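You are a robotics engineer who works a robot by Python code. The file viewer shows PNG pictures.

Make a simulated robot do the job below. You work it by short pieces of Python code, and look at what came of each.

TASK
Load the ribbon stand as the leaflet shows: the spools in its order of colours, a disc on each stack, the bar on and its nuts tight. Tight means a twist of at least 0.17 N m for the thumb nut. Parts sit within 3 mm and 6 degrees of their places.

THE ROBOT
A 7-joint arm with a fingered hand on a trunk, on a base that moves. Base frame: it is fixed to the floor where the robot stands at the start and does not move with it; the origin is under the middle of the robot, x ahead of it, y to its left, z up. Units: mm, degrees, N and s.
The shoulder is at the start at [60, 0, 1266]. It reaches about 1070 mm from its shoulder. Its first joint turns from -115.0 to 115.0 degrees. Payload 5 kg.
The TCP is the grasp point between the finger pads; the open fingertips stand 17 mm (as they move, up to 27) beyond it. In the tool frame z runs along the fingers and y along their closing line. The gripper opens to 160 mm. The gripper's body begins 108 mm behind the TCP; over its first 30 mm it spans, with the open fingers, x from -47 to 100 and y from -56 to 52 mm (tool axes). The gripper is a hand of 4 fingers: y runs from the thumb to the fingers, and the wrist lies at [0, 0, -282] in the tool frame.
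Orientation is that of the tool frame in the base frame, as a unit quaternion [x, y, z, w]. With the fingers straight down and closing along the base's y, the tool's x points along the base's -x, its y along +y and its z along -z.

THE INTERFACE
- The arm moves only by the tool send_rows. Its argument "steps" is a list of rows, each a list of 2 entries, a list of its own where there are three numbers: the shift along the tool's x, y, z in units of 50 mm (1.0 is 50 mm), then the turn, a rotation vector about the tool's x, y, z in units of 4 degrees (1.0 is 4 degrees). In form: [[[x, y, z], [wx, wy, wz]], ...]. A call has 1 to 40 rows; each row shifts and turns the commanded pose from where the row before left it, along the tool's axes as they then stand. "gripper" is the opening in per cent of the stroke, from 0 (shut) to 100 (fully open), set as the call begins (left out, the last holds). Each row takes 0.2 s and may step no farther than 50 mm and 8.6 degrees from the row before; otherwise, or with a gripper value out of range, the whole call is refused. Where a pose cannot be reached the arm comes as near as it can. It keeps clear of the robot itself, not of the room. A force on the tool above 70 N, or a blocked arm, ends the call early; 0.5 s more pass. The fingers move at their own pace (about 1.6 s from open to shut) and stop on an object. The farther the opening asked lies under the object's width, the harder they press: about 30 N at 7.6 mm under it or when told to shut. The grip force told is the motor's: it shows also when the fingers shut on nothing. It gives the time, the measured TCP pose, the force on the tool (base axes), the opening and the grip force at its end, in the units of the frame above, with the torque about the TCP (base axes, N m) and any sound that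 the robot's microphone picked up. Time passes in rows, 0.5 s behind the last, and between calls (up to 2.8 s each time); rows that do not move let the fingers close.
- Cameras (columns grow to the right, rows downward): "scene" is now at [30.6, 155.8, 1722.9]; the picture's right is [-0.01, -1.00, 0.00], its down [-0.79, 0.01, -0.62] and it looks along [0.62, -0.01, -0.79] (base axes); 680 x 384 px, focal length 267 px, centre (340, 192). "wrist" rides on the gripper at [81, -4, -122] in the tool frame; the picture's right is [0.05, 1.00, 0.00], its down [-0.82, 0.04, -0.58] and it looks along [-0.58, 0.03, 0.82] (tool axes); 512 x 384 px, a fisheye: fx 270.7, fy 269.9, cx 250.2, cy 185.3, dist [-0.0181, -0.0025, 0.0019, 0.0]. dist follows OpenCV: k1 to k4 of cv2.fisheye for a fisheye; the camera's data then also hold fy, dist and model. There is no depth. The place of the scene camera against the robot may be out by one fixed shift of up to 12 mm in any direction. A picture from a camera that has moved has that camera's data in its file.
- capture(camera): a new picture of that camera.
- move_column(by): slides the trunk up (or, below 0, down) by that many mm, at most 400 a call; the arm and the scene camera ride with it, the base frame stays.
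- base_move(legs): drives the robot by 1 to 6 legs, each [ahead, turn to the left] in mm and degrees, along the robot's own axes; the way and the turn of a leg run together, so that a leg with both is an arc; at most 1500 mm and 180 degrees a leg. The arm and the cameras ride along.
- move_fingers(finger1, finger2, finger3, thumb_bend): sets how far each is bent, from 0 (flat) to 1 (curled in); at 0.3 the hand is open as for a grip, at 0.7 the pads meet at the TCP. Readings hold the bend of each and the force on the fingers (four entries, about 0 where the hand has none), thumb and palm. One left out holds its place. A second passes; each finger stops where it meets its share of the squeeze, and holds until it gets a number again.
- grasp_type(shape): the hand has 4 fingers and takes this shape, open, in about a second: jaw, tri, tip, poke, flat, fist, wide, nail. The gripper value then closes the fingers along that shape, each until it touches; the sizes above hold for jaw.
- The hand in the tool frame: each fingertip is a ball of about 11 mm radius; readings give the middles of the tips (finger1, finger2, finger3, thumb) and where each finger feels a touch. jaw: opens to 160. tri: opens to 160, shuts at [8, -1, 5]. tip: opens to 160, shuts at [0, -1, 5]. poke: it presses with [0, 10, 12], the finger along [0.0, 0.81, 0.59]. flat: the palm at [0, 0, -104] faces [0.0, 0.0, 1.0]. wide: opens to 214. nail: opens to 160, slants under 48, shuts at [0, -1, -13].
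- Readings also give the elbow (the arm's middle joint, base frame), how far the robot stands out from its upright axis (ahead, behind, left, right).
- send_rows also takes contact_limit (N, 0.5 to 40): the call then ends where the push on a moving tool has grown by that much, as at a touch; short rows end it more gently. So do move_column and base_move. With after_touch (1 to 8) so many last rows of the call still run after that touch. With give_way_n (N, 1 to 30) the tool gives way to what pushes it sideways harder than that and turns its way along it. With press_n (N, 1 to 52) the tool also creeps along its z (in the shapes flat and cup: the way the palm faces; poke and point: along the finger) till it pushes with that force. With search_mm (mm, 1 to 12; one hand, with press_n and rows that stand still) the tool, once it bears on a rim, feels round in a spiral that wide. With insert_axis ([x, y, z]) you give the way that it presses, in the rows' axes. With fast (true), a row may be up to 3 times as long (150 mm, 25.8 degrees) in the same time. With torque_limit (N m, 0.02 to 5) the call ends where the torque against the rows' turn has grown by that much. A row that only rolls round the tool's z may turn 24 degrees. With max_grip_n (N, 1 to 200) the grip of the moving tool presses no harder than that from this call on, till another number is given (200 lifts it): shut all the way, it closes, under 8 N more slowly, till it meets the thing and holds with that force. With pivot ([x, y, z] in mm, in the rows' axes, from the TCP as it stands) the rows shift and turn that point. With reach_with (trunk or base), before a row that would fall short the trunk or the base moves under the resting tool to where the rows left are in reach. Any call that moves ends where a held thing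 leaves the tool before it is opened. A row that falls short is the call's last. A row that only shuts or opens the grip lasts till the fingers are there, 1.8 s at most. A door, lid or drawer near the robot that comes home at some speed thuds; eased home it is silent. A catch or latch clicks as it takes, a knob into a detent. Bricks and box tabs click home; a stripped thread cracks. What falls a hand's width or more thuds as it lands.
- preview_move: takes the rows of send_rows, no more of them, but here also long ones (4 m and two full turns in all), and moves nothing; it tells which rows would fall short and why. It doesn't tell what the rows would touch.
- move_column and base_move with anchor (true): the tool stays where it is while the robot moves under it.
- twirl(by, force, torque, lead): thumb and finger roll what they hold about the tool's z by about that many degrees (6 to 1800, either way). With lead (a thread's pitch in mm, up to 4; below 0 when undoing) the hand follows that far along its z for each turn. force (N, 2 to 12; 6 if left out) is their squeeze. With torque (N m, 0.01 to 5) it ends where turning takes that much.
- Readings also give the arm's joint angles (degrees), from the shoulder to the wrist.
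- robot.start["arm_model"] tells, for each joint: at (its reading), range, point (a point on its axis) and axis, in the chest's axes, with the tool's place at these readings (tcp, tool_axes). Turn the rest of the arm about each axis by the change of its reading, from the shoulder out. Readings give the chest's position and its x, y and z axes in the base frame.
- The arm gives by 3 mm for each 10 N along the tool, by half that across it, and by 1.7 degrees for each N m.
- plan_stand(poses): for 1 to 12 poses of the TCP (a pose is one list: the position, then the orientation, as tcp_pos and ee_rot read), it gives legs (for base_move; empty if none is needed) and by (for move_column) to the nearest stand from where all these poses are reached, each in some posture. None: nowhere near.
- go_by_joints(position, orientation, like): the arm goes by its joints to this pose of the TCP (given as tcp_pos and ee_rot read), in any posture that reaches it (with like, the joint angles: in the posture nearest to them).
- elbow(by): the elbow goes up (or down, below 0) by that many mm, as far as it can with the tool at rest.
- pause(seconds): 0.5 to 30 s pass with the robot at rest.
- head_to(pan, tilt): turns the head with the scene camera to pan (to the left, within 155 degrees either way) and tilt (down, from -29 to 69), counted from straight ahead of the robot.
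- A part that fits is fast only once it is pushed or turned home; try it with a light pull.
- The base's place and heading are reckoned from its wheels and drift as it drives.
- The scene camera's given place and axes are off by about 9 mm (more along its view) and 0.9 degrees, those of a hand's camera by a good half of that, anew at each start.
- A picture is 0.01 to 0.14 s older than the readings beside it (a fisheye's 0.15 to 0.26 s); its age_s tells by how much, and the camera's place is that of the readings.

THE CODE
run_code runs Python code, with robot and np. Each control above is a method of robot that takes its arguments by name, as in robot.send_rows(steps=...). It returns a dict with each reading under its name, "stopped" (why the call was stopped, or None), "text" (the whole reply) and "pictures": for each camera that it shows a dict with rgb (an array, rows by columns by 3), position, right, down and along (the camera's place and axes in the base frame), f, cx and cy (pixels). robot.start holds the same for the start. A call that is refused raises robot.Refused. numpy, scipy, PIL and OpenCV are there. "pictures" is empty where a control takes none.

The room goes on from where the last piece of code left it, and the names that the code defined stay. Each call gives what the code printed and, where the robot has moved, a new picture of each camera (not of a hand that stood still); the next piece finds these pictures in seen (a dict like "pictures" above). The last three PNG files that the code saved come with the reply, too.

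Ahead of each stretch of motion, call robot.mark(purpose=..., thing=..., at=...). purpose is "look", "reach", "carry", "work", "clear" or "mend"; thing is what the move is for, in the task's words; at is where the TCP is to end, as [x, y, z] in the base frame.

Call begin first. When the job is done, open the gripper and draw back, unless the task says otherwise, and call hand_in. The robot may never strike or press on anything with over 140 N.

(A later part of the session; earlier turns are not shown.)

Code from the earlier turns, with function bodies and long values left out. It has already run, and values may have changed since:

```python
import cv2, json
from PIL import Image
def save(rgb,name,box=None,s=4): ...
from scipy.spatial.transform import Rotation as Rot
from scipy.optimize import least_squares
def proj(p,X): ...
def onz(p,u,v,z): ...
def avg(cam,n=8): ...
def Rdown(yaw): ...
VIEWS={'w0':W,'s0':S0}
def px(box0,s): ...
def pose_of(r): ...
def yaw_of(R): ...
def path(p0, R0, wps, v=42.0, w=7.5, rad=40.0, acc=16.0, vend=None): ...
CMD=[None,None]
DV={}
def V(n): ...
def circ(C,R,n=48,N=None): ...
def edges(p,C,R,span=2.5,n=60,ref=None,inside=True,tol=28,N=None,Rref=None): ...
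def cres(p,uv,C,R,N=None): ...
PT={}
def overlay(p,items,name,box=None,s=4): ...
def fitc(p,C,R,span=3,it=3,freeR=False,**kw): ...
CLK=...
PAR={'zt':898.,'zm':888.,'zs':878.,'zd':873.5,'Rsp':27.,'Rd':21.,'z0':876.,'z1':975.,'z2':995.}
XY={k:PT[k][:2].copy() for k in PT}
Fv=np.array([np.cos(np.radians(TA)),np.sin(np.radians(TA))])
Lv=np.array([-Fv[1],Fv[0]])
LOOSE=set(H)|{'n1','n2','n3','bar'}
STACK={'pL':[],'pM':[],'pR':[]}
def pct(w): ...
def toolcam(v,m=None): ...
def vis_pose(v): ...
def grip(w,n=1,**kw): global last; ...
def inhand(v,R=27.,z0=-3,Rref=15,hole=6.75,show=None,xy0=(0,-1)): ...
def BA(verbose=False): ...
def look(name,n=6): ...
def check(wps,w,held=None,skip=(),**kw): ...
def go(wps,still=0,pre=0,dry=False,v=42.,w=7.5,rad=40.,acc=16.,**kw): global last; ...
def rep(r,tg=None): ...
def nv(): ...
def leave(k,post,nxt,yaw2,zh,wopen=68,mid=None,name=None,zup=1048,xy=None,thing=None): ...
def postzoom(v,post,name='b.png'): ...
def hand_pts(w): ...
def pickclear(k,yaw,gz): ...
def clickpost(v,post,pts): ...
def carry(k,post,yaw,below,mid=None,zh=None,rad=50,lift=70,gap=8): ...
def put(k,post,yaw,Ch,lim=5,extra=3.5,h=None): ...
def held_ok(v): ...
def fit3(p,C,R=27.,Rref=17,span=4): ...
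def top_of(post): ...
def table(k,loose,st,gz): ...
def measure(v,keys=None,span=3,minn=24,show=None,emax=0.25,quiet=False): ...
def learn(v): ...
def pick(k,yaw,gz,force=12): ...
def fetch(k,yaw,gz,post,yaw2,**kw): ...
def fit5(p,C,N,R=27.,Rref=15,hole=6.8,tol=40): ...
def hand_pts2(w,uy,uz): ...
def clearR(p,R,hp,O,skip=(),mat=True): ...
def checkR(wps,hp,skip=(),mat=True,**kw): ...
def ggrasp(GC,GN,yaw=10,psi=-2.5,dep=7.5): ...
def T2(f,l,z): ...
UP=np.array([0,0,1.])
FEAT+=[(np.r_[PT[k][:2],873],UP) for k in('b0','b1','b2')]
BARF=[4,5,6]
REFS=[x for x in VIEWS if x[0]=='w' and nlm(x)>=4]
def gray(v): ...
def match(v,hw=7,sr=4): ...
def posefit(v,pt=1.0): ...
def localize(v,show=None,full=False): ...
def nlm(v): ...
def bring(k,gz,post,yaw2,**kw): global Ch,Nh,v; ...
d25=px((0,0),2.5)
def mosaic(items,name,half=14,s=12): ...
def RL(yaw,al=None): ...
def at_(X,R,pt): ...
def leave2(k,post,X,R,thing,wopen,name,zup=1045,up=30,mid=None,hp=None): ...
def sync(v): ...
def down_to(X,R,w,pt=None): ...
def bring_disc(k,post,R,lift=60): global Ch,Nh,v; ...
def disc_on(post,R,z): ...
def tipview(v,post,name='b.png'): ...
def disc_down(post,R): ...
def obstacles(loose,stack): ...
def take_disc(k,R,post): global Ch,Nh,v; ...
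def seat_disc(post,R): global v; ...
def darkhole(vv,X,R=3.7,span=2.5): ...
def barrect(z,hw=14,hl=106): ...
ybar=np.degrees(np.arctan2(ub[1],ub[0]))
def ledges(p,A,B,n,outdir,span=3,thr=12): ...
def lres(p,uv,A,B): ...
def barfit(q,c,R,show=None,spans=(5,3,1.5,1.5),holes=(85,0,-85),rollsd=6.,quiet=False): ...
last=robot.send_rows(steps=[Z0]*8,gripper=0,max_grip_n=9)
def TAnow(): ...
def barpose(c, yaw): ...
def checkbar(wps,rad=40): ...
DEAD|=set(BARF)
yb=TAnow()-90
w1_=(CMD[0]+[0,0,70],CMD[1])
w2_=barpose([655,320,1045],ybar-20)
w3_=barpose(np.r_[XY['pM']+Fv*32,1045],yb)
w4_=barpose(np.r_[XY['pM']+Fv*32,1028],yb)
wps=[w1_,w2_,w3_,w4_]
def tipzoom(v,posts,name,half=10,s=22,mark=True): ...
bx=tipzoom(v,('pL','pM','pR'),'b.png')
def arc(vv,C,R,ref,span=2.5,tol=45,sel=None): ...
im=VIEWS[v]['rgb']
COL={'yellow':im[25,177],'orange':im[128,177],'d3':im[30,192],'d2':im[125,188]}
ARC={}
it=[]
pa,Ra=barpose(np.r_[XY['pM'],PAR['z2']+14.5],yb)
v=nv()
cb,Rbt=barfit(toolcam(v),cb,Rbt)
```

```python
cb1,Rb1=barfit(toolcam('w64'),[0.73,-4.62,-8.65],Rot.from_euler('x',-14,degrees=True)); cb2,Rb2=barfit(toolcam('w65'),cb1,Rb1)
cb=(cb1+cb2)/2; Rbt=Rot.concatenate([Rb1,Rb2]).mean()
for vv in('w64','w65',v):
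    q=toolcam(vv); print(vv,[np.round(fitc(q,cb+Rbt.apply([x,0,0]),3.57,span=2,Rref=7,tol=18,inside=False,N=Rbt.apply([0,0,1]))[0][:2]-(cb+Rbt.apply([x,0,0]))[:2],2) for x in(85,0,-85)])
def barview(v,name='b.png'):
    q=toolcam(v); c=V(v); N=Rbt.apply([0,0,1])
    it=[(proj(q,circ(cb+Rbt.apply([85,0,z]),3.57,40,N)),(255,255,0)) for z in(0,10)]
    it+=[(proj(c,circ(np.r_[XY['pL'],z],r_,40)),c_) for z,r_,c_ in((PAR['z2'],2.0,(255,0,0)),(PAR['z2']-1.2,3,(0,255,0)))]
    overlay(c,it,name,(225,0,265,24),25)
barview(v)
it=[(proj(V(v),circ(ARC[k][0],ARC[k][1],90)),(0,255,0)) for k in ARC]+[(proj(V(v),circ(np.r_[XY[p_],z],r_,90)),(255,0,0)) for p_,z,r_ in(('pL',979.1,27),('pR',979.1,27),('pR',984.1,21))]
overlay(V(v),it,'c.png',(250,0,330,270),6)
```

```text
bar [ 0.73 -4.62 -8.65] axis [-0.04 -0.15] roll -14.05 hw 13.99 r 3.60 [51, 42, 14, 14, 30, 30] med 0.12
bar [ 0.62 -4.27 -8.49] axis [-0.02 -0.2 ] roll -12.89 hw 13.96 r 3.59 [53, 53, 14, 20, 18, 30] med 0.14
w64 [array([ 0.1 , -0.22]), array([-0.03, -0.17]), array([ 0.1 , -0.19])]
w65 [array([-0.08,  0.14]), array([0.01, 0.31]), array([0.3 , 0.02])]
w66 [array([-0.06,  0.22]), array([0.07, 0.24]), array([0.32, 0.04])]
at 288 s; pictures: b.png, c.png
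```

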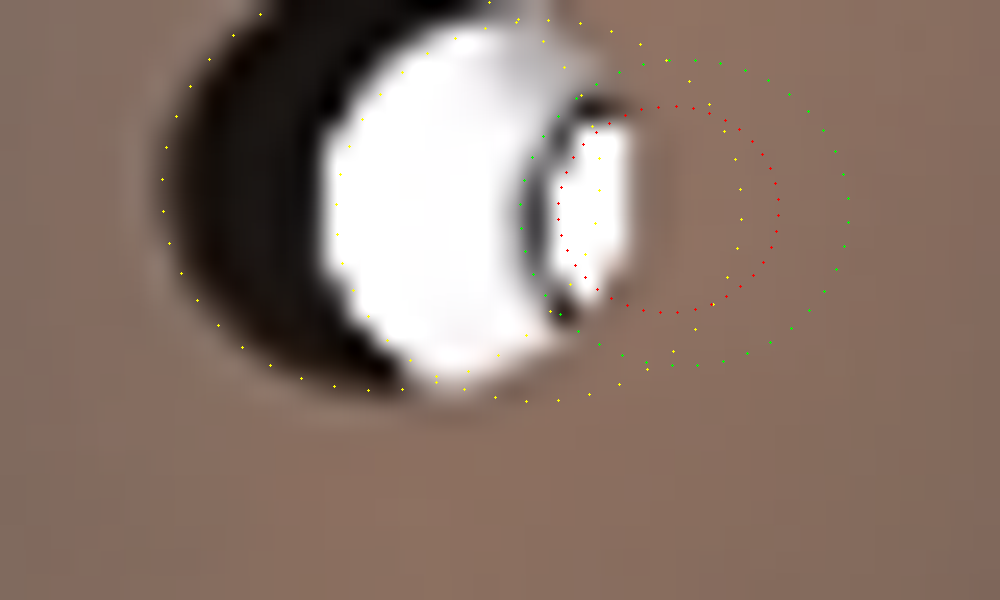

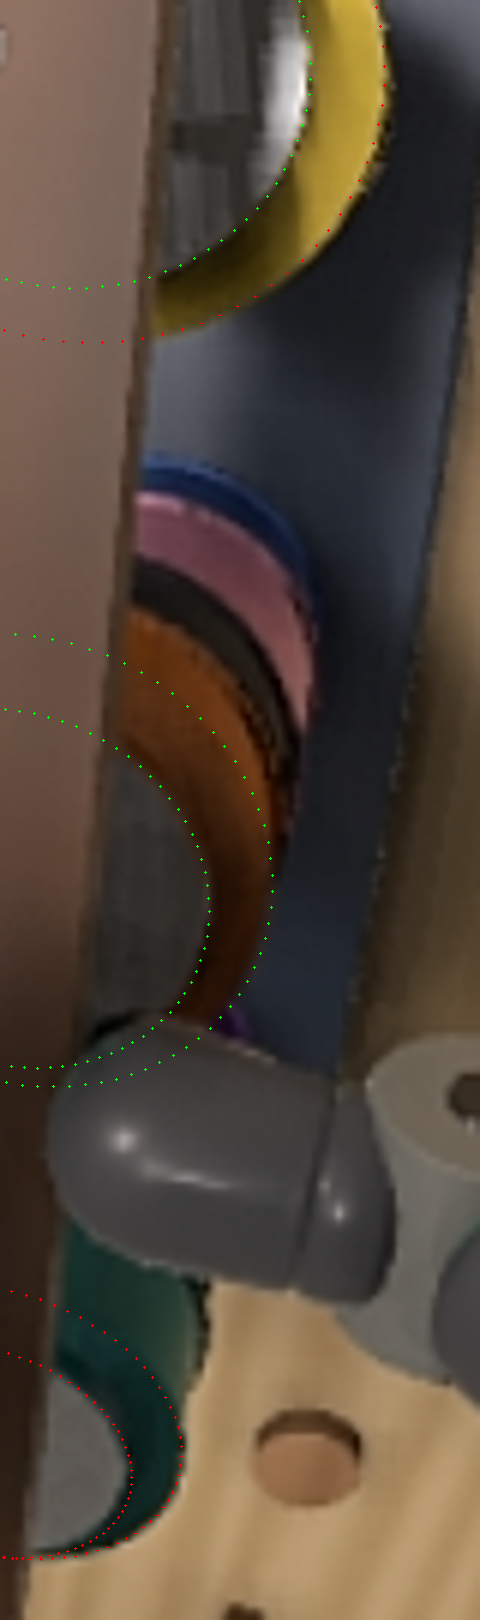

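```python
cb,Rbt=cb2,Rb2*Rot.from_euler('x',-0.3,degrees=True)
def holeerr(v):
    pv,Rv=vis_pose(v); out=[]
    for x,p_ in((85,'pL'),(0,'pM'),(-85,'pR')):
        X=pv+Rv.apply(cb+Rbt.apply([x,0,10])); e=X[:2]-XY[p_]; out.append([e@Fv,e@Lv,X[2]-PAR['z2']])
    print('hole foot - tip (f,l,z):',np.round(out,2).tolist()); return np.array(out)
E=holeerr(v); CMD[0],CMD[1]=vis_pose(v)
pa,Ra=barpose(np.r_[XY['pM'],PAR['z2']+13.5],yb); print(pa-CMD[0],np.degrees((CMD[1].inv()*Ra).as_rotvec()))
go([(pa,Ra)],v=1.5,acc=1.5,still=1)
v=nv(); look(v,10); localize(v); E=holeerr(v); barview(v)
it=[(proj(V(v),circ(ARC[k][0],ARC[k][1],90)),(0,255,0)) for k in ARC]+[(proj(V(v),circ(np.r_[XY[p_],z],r_,90)),(255,0,0)) for p_,z,r_ in(('pL',979.1,27),('pR',979.1,27),('pR',984.1,21))]
overlay(V(v),it,'c.png',(250,0,330,270),6)
```

```text
hole foot - tip (f,l,z): [[-1.04, -0.37, 4.66], [-1.38, -0.38, 4.4], [-1.58, -0.47, 4.15]]
[ 1.29  0.61 -0.9 ] [-0.08 -0.21 -0.14]
t288.5 stop=None tcp=[ 624.2  133.8 1010.8] yaw=-80.3 tilt=[-13.06  -2.24] F=[0.2, 0.8, -0.8] T=[0.0, 0.03, 0.0] w=18.6 ff=[0.0, 6.7, 0.0, 0.0, 7.3, 0.1] q=[-24.6, 16.0, -24.6, 120.2, -10.8, 69.3, -22.0] elb=[383.1, 102.5, 1532.8] err=[ 0.69  0.67 -0.23]

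w67 DV [-0.56 -0.8  -0.93 -0.02 -0.1  -0.1 ] sd [0.5  0.69 0.5 ] feats {13: (0.1, 0.0)} 6
hole foot - tip (f,l,z): [[0.69, -0.27, 2.87], [0.38, -0.28, 2.65], [0.21, -0.37, 2.44]]
at 289 s; pictures: scene, wrist, b.png, c.png
```

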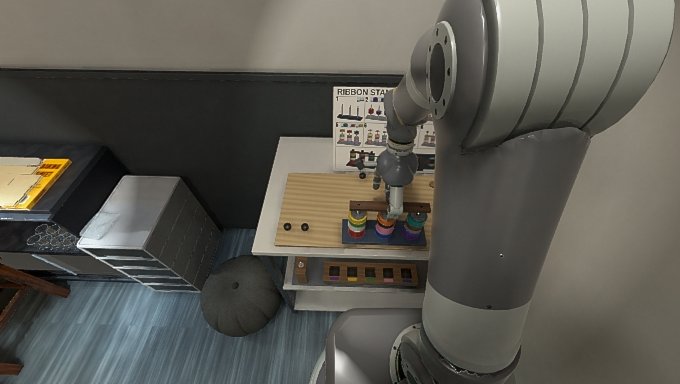

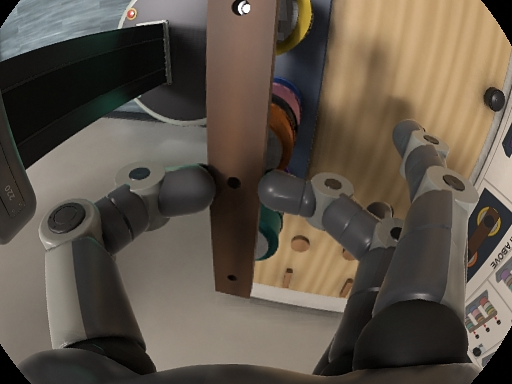

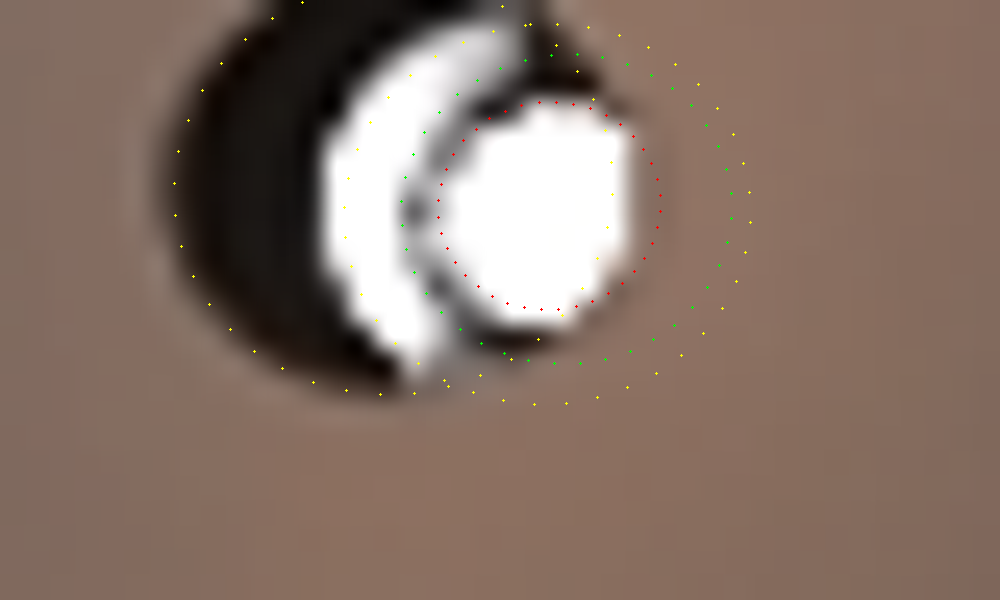

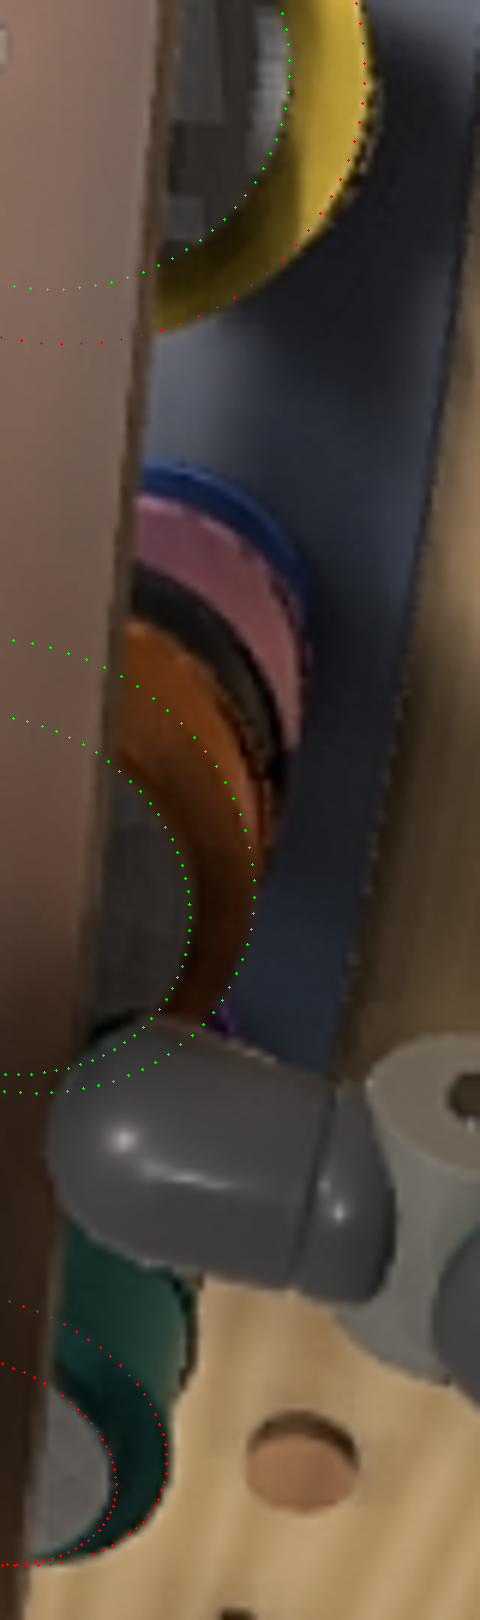

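```python
print(CMD[0],CMD[1].as_quat())
print(last['text'])
```

```text
[ 623.51  133.13 1011.03] [ 0.64  0.76 -0.09 -0.07]
clock: 288.5
tcp_pos: [624.2, 133.8, 1010.8]
ee_rot: [0.64, 0.759, -0.089, -0.075]
wrist_force: [0.2, 0.8, -0.8]
wrist_torque: [0.0, 0.03, 0.0]
gripper_width: 18.6
gripper_force: 9.1
shape: nail
bend: [0.27, 0.71, 0.27, 0.54]
finger forces: [0.0, 6.7, 0.0, 0.0, 7.3, 0.1]
fingertips: [[29.9, 93.6, 3.9], [0.8, 19.2, -10.9], [-29.8, 94.0, 4.8], [0.0, -24.9, -14.2]]
touch: [-, [-1.2, 12.3, -3.8], -, [-0.8, -16.7, -2.1]]
joint angles: [-24.6, 16.0, -24.6, 120.2, -10.8, 69.3, -22.0]
elbow: [383.1, 102.5, 1532.8]
joints allow a turn about the tool's z of: [310.0, -160.0]
trunk travel left (down, up): [-779.0, 211.0]
robot x, y, heading: [197.0, 20.2, 11.9]
stands out: [566.0, 302.0, 345.0, 345.0]
chest position: [200.6, 21.6, 1170.3]
chest axes: [[0.9784, 0.2066, 0.0], [-0.2066, 0.9784, -0.0001], [0.0, 0.0001, 1.0]]
head pan, tilt: [-0.5, 51.9]
at 289 s; pictures: none, as the robot has not moved
```

```python
v='w67'
sync(v); holeerr(v); barview(v,'b.png')
save(VIEWS[v]['rgb'],'a.png',(0,0,512,384),2)
sc=avg('scene',3); save(sc['rgb'],'c.png',(200,60,440,260),4)
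print(cb,Rbt.as_rotvec(degrees=True),yb)
print(barpose(np.r_[XY['pM'],995.],yb))
```

```text
vis [ 623.94  132.91 1010.17] yaw -80.29 tilt [-13.04  -2.28] vis-read [-0.26 -0.89 -0.63] vis-cmd [ 0.43 -0.22 -0.85]
hole foot - tip (f,l,z): [[0.69, -0.27, 2.87], [0.38, -0.28, 2.65], [0.21, -0.37, 2.44]]
[ 0.62 -4.27 -8.49] [-13.19   0.2    0.  ] -80.14346437479337
(array([623.51, 133.13, 985.76]), Rotation.from_matrix(array([[-0.17,  0.96, -0.22],
                            [ 0.99,  0.17, -0.04],
                            [-0.  , -0.23, -0.97]])))
at 289 s; pictures: b.png, a.png, c.png
```

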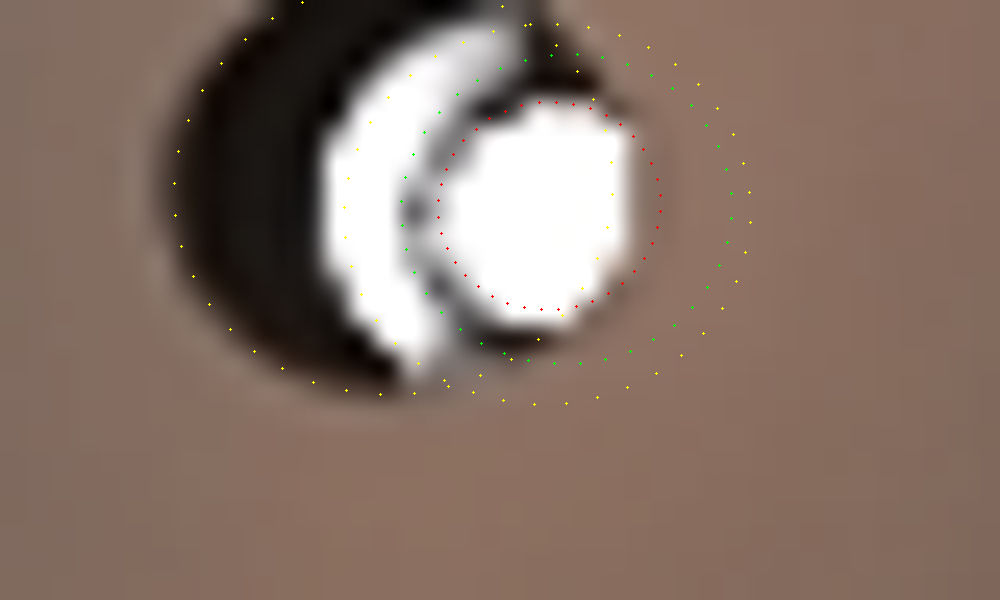

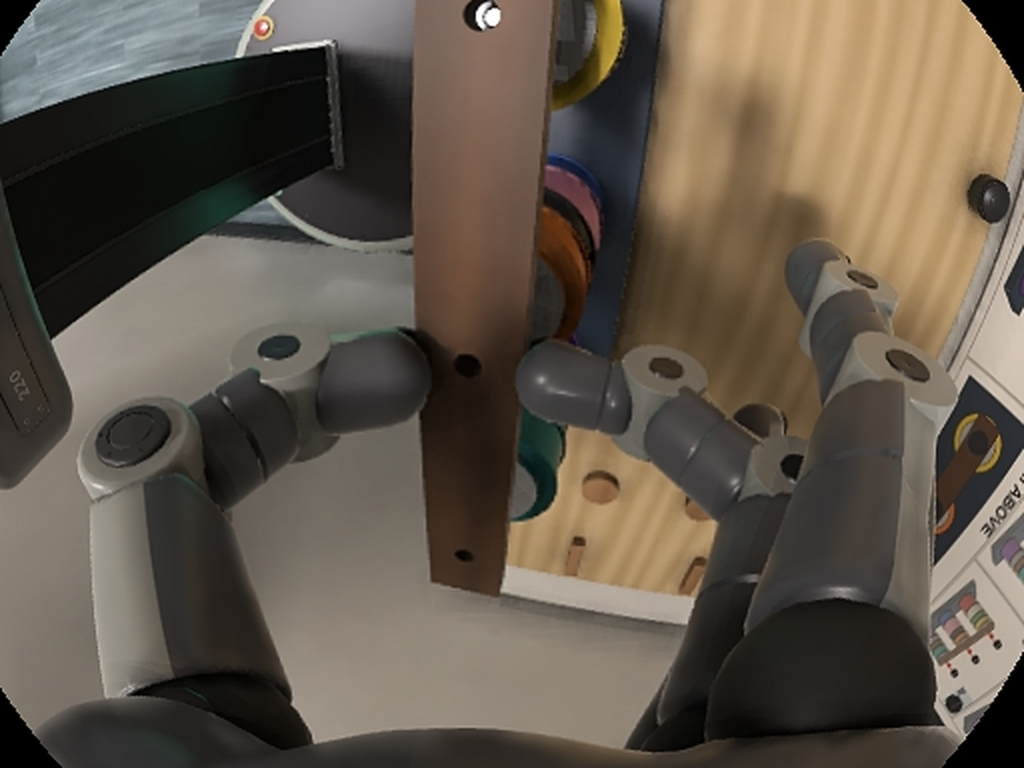

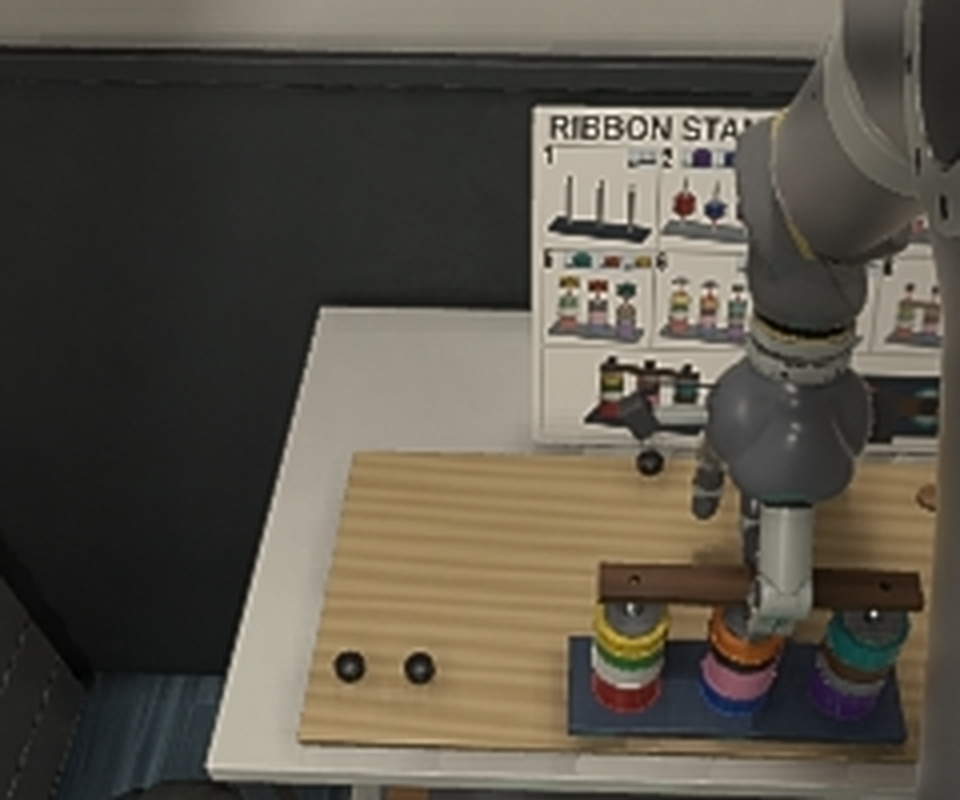

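```python
pe,Re=barpose(np.r_[XY['pM'],995.],yb)
robot.mark(purpose='carry',thing='bar',at=[float(x) for x in pe])
p1=pe.copy(); p1[2]=CMD[0][2]-1.5
go([(p1,Re),(pe,Re)],v=2.5,acc=1.5,rad=0.5,w=1,contact_limit=2.5,still=2)
print(last['touch'],last['fingertips'])
v=nv(); look(v,4); save(VIEWS[v]['rgb'],'a.png',(0,0,512,384),2)
sc=avg('scene',3); save(sc['rgb'],'c.png',(320,170,440,260),8)
```

```text
t291.8 stop=stopped in row 14: the force on the tool changed by as much  tcp=[623.8 132.9 986.4] yaw=-79.9 tilt=[-12.63  -2.49] F=[-0.42, -0.21, 0.44] T=[0.02, -0.01, 0.02] w=18.6 ff=[0.0, 7.0, 0.0, 0.0, 8.0, 0.0] q=[-24.2, 18.3, -23.9, 121.5, -8.4, 64.7, -21.3] elb=[394.1, 112.8, 1528.1] err=[ 0.29 -0.23  0.64]
[None, [-0.3, 11.4, -4.0], None, [-0.6, -17.6, -1.7]] [[29.9, 93.6, 3.9], [0.8, 19.2, -10.9], [-29.8, 94.0, 4.8], [0.0, -24.9, -14.2]]
at 292 s; pictures: scene, wrist, a.png, c.png
```

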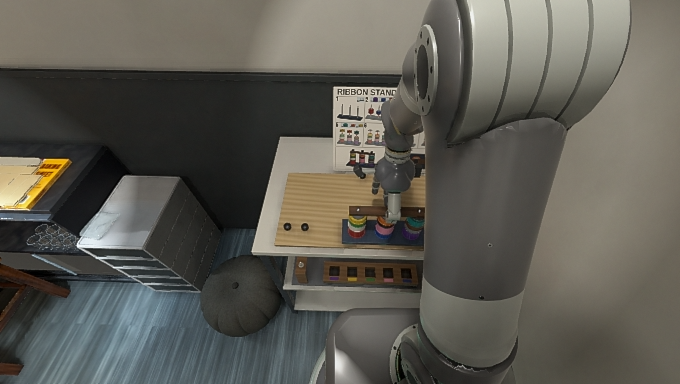

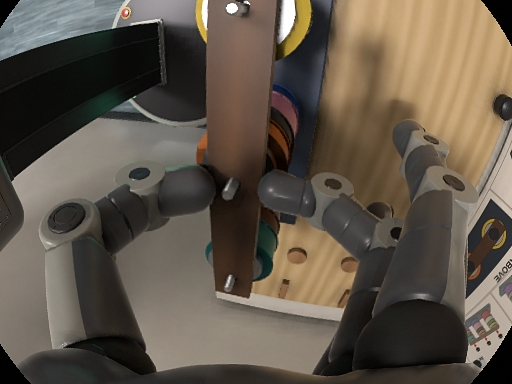

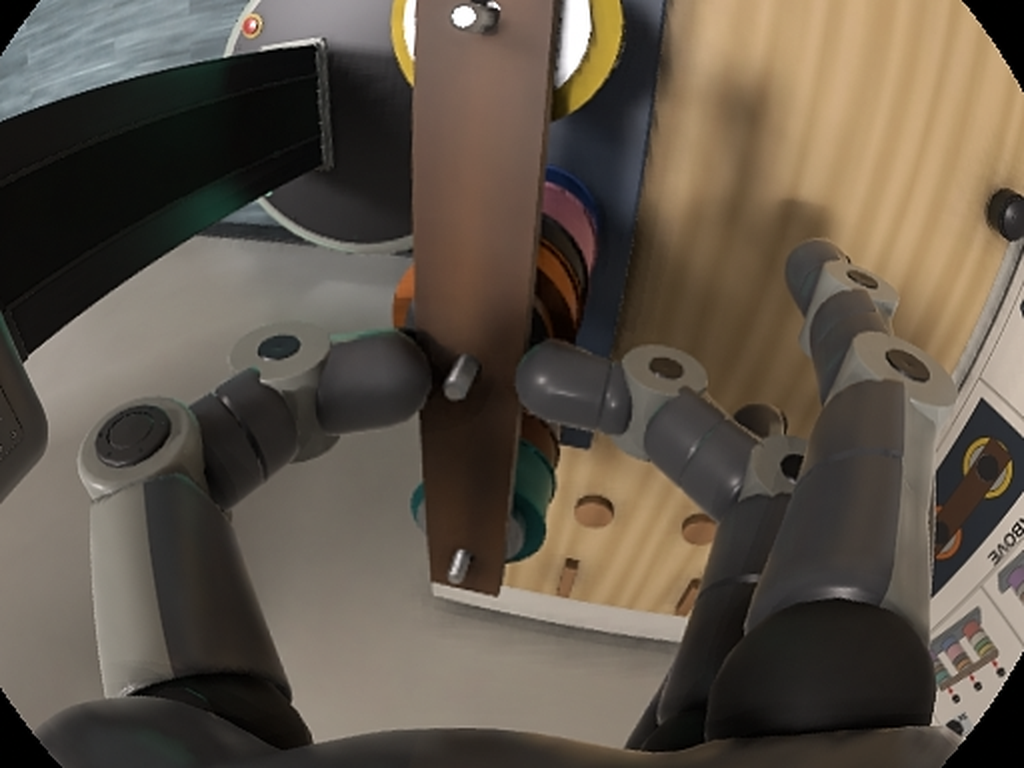

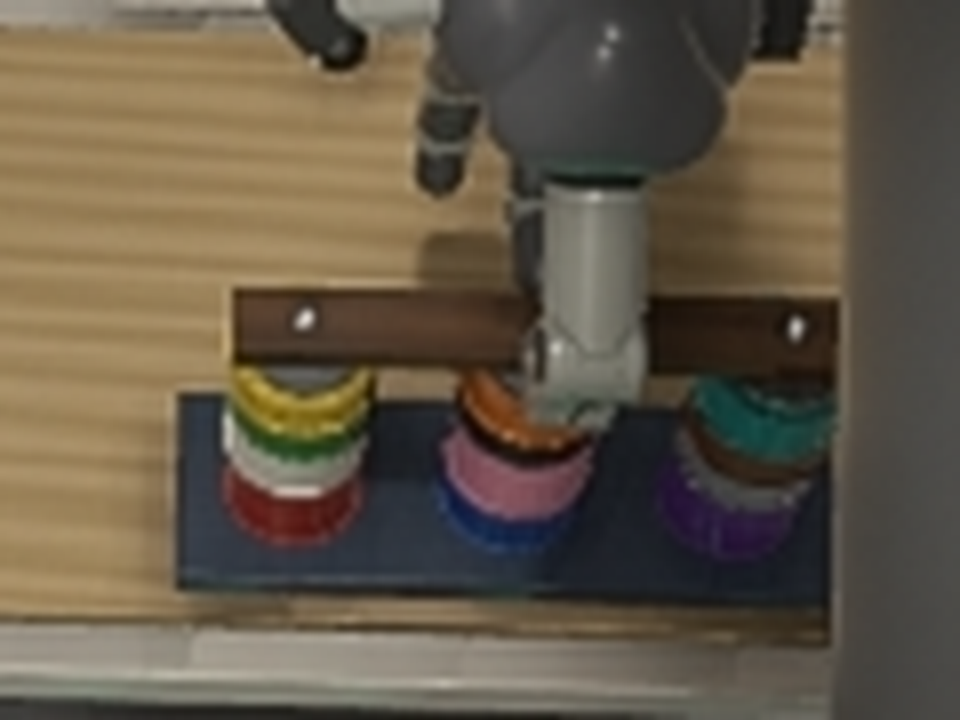

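```python
print(PT)
res=[]
for vn in VIEWS:
    try: c=V(vn)
    except Exception as e: continue
    if 'dist' not in c: continue
    for n in ('n1','n2','n3'):
        X=np.r_[PT[n][:2],871.]
        u=proj(c,X)[0]; d=X-c['position']
        if d@c['along']>20 and 15<u[0]<497 and 15<u[1]<370:
            res.append((np.linalg.norm(d),vn,n,np.degrees(np.arcsin(-d[2]/np.linalg.norm(d))),u))
res.sort(key=lambda r:r[0])
for r in res[:40]: print('%.0f'%r[0],r[1],r[2],'%.0f'%r[3],r[4])
```

```text
{'red': array([822.38,  60.86, 897.43]), 'purple': array([741.08, 111.74, 897.59]), 'pink': array([ 774.39, -132.27,  899.23]), 'blue': array([ 661.51, -149.46,  888.77]), 'white': array([715.74, 279.4 , 888.  ]), 'teal': array([ 848.37, -121.76,  888.  ]), 'green': array([755.95,  43.05, 878.22]), 'brown': array([827.66, 136.5 , 876.73]), 'orange': array([737.8 , 190.73, 878.  ]), 'black': array([787.25, 284.37, 878.  ]), 'yellow': array([689.48, 438.76, 878.  ]), 'grey': array([778.13, 460.47, 878.  ]), 'd1': array([706.76, -56.31, 874.14]), 'd2': array([780.71, -44.  , 873.49]), 'd3': array([859.63, -28.39, 872.94]), 'n2': array([588.16, 379.62, 877.64]), 'n1': array([578.58, 434.61, 876.79]), 'n3': array([840.32, 232.86, 875.89]), 'b0': array([735.31, 366.66, 873.1 ]), 'b1': array([651.97, 350.95, 873.32]), 'b2': array([568.52, 335.29, 873.25])}
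121 w61 n2 67 [342.97  79.94]
122 w60 n2 67 [342.97  79.54]
125 w62 n2 67 [338.41  75.91]
141 w56 n2 71 [323.76  70.3 ]
141 w57 n2 71 [324.79  70.44]
150 w61 n1 48 [438.27 101.65]
151 w58 n2 72 [318.03  69.5 ]
151 w60 n1 48 [438.1  101.22]
152 w64 n2 72 [322.61  65.24]
152 w63 n2 72 [322.43  65.2 ]
154 w62 n1 48 [431.84  96.7 ]
165 w56 n1 53 [413.33  88.81]
166 w57 n1 53 [414.17  89.03]
167 w55 n2 71 [316.88  67.71]
169 w59 n2 73 [315.45  60.34]
174 w58 n1 55 [403.67  86.4 ]
176 w63 n1 55 [406.75  82.52]
176 w64 n1 55 [406.9   82.58]
191 w55 n1 56 [394.42  82.99]
191 w59 n1 58 [393.84  75.8 ]
197 w30 n1 66 [133.83  25.44]
210 w6 n2 51 [443.49  33.11]
219 w30 n2 56 [95.64 86.45]
226 w22 n3 53 [344.74 170.82]
238 w20 n3 49 [192.   203.27]
251 w32 n3 46 [322.   213.65]
259 w4 n3 35 [403.06 233.66]
260 w24 n3 44 [469.17  80.23]
265 w7 n3 51 [410.97 121.52]
289 w16 n3 41 [252.41 246.55]
295 w54 n2 57 [395.1   75.68]
296 w53 n2 57 [395.45  76.4 ]
302 w3 n3 42 [389.2  198.88]
302 w52 n2 58 [391.29  73.99]
302 w3b n3 43 [389.16 197.65]
306 w62 n3 22 [ 92.01 304.55]
306 w60 n3 21 [ 93.26 305.22]
306 w61 n3 21 [ 93.09 305.48]
309 w50 n3 25 [493.15 206.45]
313 w28 n3 30 [405.08 330.86]
at 292 s; pictures: none, as the robot has not moved
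```

```python
def rectview(vn,X,half=22.,N=400,gam=0.55,items=None):
    # virtual pinhole looking at X, up = world z
    c=V(vn) if isinstance(vn,str) else vn
    d=X-c['position']; D=np.linalg.norm(d); a=d/D
    r=np.cross(a,[0,0,1]); r/=np.linalg.norm(r); dn=np.cross(a,r)
    g=(np.arange(N)+.5)/N*2*half-half
    P=X+g[None,:,None]*r+g[:,None,None]*dn
    u=proj(c,P.reshape(-1,3)).reshape(N,N,2).astype(np.float32)
    im=cv2.remap(np.asarray(c['rgb']).astype(np.float32),u[...,0],u[...,1],cv2.INTER_CUBIC)
    im=(255*(np.clip(im,0,255)/255)**gam).astype(np.uint8)
    if items:
        for Q,col in items:
            dd=np.atleast_2d(Q)-c['position']; s=D/(dd@a)
            for x,y in zip(dd@r*s,dd@dn*s): cv2.circle(im,(int((x+half)/2/half*N),int((y+half)/2/half*N)),1,col,-1)
    return im
L_=[('w61','n2'),('w61','n1'),('w56','n1'),('w22','n3'),('w62','n3'),('w4','n3')]
ims=[rectview(a,np.r_[PT[b][:2],871.]) for a,b in L_]
Image.fromarray(np.vstack([np.hstack(ims[:3]),np.hstack(ims[3:])])).save('a.png')
```

```text
at 292 s; pictures: a.png
```

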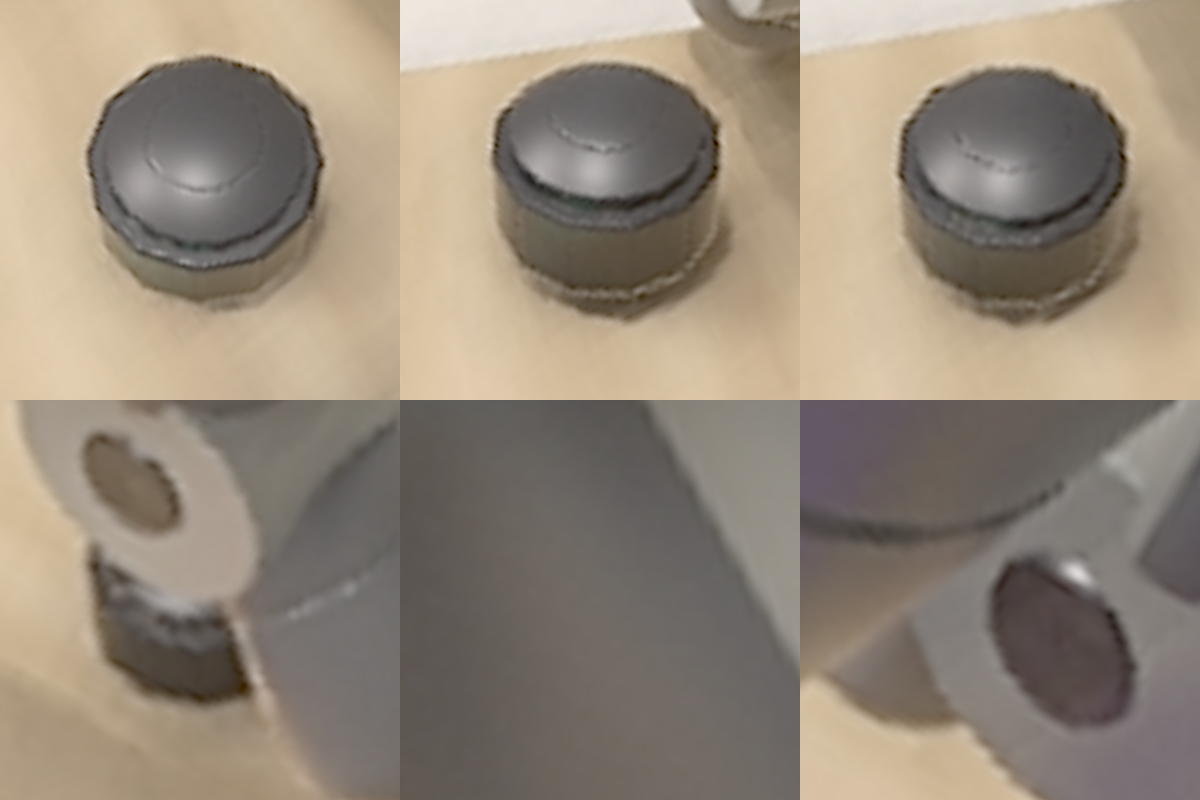

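```python
from scipy.ndimage import map_coordinates
from scipy.optimize import least_squares
def gon(xy,z,R,ph,m=4):
    t=np.radians(ph+30*np.arange(13)); Vx=np.c_[xy[0]+R*np.cos(t),xy[1]+R*np.sin(t),np.full(13,z)]
    return np.vstack([Vx[i]+(Vx[i+1]-Vx[i])*np.arange(m)[:,None]/m for i in range(12)])
ims=[]
L_=[('w61','n2'),('w64','n2'),('w6','n2'),('w61','n1'),('w63','n1'),('w30','n1')]
for a,b in L_:
    ims.append(rectview(a,np.r_[PT[b][:2],871.],half=20,items=[(circ(np.r_[PT[b][:2],z],12.2,36),col) for z,col in((877,(255,0,0)),(863,(0,255,0)))]))
Image.fromarray(np.vstack([np.hstack(ims[:3]),np.hstack(ims[3:])])).save('a.png')
ims=[rectview(a,np.r_[PT[b][:2],871.],half=20,N=600) for a,b in (('w61','n1'),('w60','n1'))]
Image.fromarray(np.hstack(ims)).save('b.png')
```

```text
at 292 s; pictures: a.png, b.png
```

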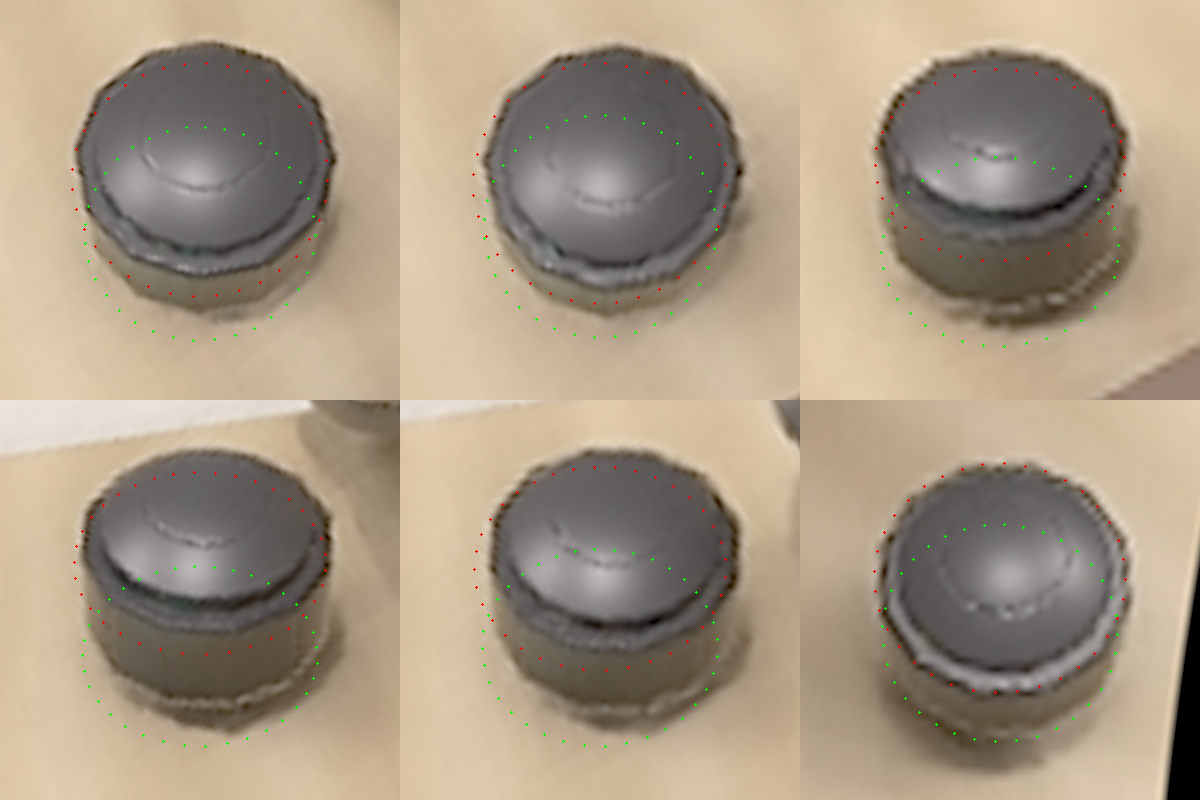

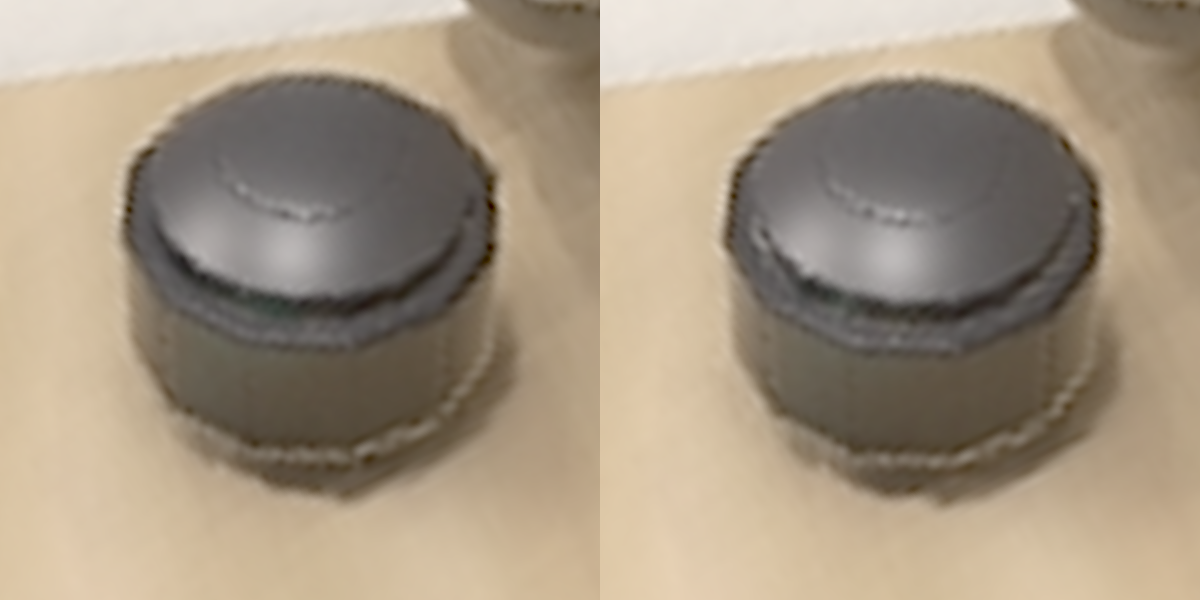

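```python
def rray(vn,X,xy,half=20.,N=400):
    c=V(vn) if isinstance(vn,str) else vn
    d=X-c['position']; a=d/np.linalg.norm(d); r=np.cross(a,[0,0,1]); r/=np.linalg.norm(r); dn=np.cross(a,r)
    P=X+((xy[0]+.5)/N*2*half-half)*r+((xy[1]+.5)/N*2*half-half)*dn
    e=P-c['position']; return c['position'],e/np.linalg.norm(e)
def meet(rs):
    A=sum(np.eye(3)-np.outer(d,d) for o,d in rs); b=sum((np.eye(3)-np.outer(d,d))@o for o,d in rs); X=np.linalg.solve(A,b)
    return X,[float(np.linalg.norm(np.cross(X-o,d))) for o,d in rs]
X2=np.r_[PT['n2'][:2],871.]; X1=np.r_[PT['n1'][:2],871.]
print(meet([rray('w61',X2,(206,155)),rray('w64',X2,(213,164)),rray('w6',X2,(202.5,148))]))
print(meet([rray('w61',X1,(207,138)),rray('w63',X1,(215,152)),rray('w30',X1,(205.5,177.5))]))
for vn in ('w61','w64','w6','w63','w30'): print(vn,V(vn)['position'],DV.get(vn))
# height of prism side in w61 n1 (600 px picture): near top edge (300,349), near bottom edge (300,455)
for xy in ((310,349),(310,455),(310,210),(310,303),(310,318)):
    o,d=rray('w61',X1,xy,20,600); print(xy,[np.round(o+d*(z-o[2])/d[2],1).tolist() for z in(880,870)])
```

```text
(array([589.51, 381.27, 876.65]), [0.2980778978263424, 0.5555509388607942, 0.33379095830982586])
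(array([579.4 , 435.51, 878.48]), [0.23375665002737708, 0.8544554574367109, 0.7122352772040565])
w61 [573.96 333.53 982.36] None
w64 [ 573.78  333.76 1015.4 ] None
w6 [ 538.14  257.53 1034.85] None
w63 [ 573.78  333.86 1015.45] None
w30 [ 626.94  496.54 1051.48] [-0.79  0.02  0.04 -0.09 -0.08 -0.  ]
(310, 349) [[578.7, 422.4, 880.0], [579.1, 431.1, 870.0]]
(310, 455) [[578.3, 414.3, 880.0], [578.7, 422.2, 870.0]]
(310, 210) [[579.2, 434.1, 880.0], [579.7, 443.9, 870.0]]
(310, 303) [[578.8, 426.1, 880.0], [579.3, 435.2, 870.0]]
(310, 318) [[578.8, 424.9, 880.0], [579.2, 433.8, 870.0]]
at 292 s; pictures: none, as the robot has not moved
```

```python
PT['n2']=np.array([589.3,381.0,877.5]); PT['n1']=np.array([579.4,435.5,877.5])
YN=-80.3
p0=CMD[0].copy(); print(p0)
wps=[(p0+[0,0,48],CMD[1]),(np.r_[XY['pL']+55*Lv[:2],1036.],YN),(np.r_[PT['n2'][:2],975.],YN),(np.r_[PT['n2'][:2],935.],YN)]
go(wps,pre=1,dry=True)
ps=path(CMD[0],CMD[1],wps)
for p,R in ps: print(np.round(p,0),'%.0f'%yaw_of(R))
```

```text
[623.51 133.13 986.4 ]
13 every row is in reach
fingertips at the last pose, as now bent (base frame): [[678.0, 428.0, 931.0], [609.0, 386.0, 946.0], [688.0, 369.0, 930.0], [565.0, 378.0, 949.0]]
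[624. 133. 997.] -80
[ 623.  134. 1020.] -80
[ 619.  159. 1035.] -80
[ 611.  197. 1035.] -80
[ 604.  235. 1036.] -80
[ 598.  272. 1031.] -80
[ 595.  306. 1016.] -80
[592. 340. 998.] -80
[590. 371. 979.] -80
[589. 381. 958.] -80
[589. 381. 941.] -80
[589. 381. 935.] -80
at 292 s; pictures: scene, wrist
```

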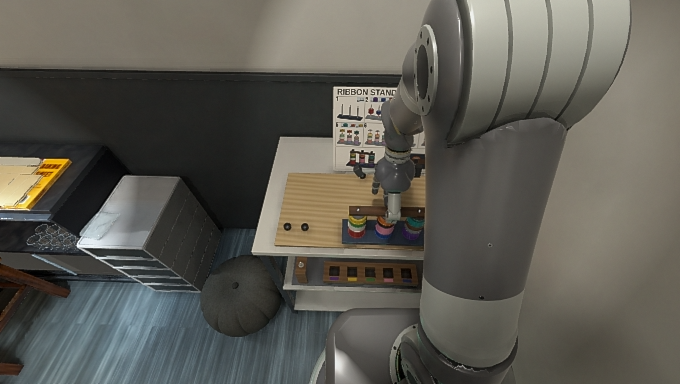

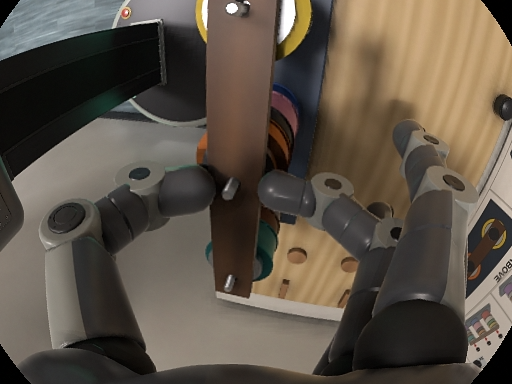

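```python
robot.mark(purpose='clear',thing='bar',at=[float(x) for x in p0+[0,0,38]])
go([(p0+[0,0,38],CMD[1])],pre=1,gripper=pct(34),acc=12)
print(last['touch'],last['fingertips'])
v=nv(); look(v,3); save(VIEWS[v]['rgb'],'a.png',(0,0,512,384),2)
```

```text
t294.1 stop=None tcp=[ 623.8  135.6 1024.4] yaw=-80.0 tilt=[-12.62  -2.65] F=[-0.6, 0.1, 0.8] T=[0.02, -0.04, 0.01] w=34.5 ff=[0.0, 0.0, 0.0, 0.0, 0.0, 0.0] q=[-24.9, 14.3, -24.3, 119.7, -12.7, 71.1, -21.3] elb=[373.8, 100.9, 1536.6] err=[0.29 2.47 0.  ]
Traceback (most recent call last):
  File "code93", line 3, in <module>
    print(last['touch'],last['fingertips'])
          ~~~~^^^^^^^^^
KeyError: 'touch'
at 294 s; pictures: scene, wrist
```

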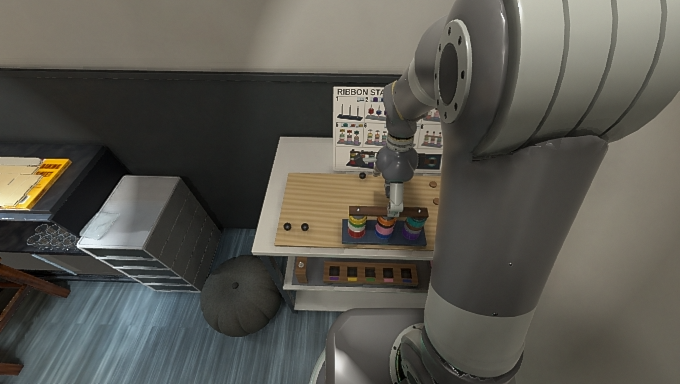

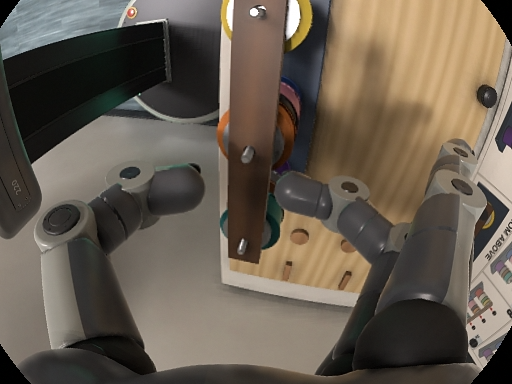

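```python
v=nv(); look(v,10); print(v)
localize(v,show='a.png')
c=V(v)
ims=[]
for p_ in('pL','pM','pR'):
    X=np.r_[XY[p_],1000.]
    ims.append(rectview(v,X,half=16,N=420,gam=0.8,items=[(circ(np.r_[XY[p_],z],r_,24),col) for z,r_,col in((PAR['z2'],2.1,(255,0,0)),(995,3.57,(0,255,0)))]))
Image.fromarray(np.hstack(ims)).save('b.png')
```

```text
w69

w69 DV [-0.82 -1.15 -1.35 -0.05 -0.04 -0.25] sd [0.61 0.68 0.56] feats {11: (-0.1, 0.1), 13: (0.1, 0.1)} 6
at 294 s; pictures: a.png, b.png
```

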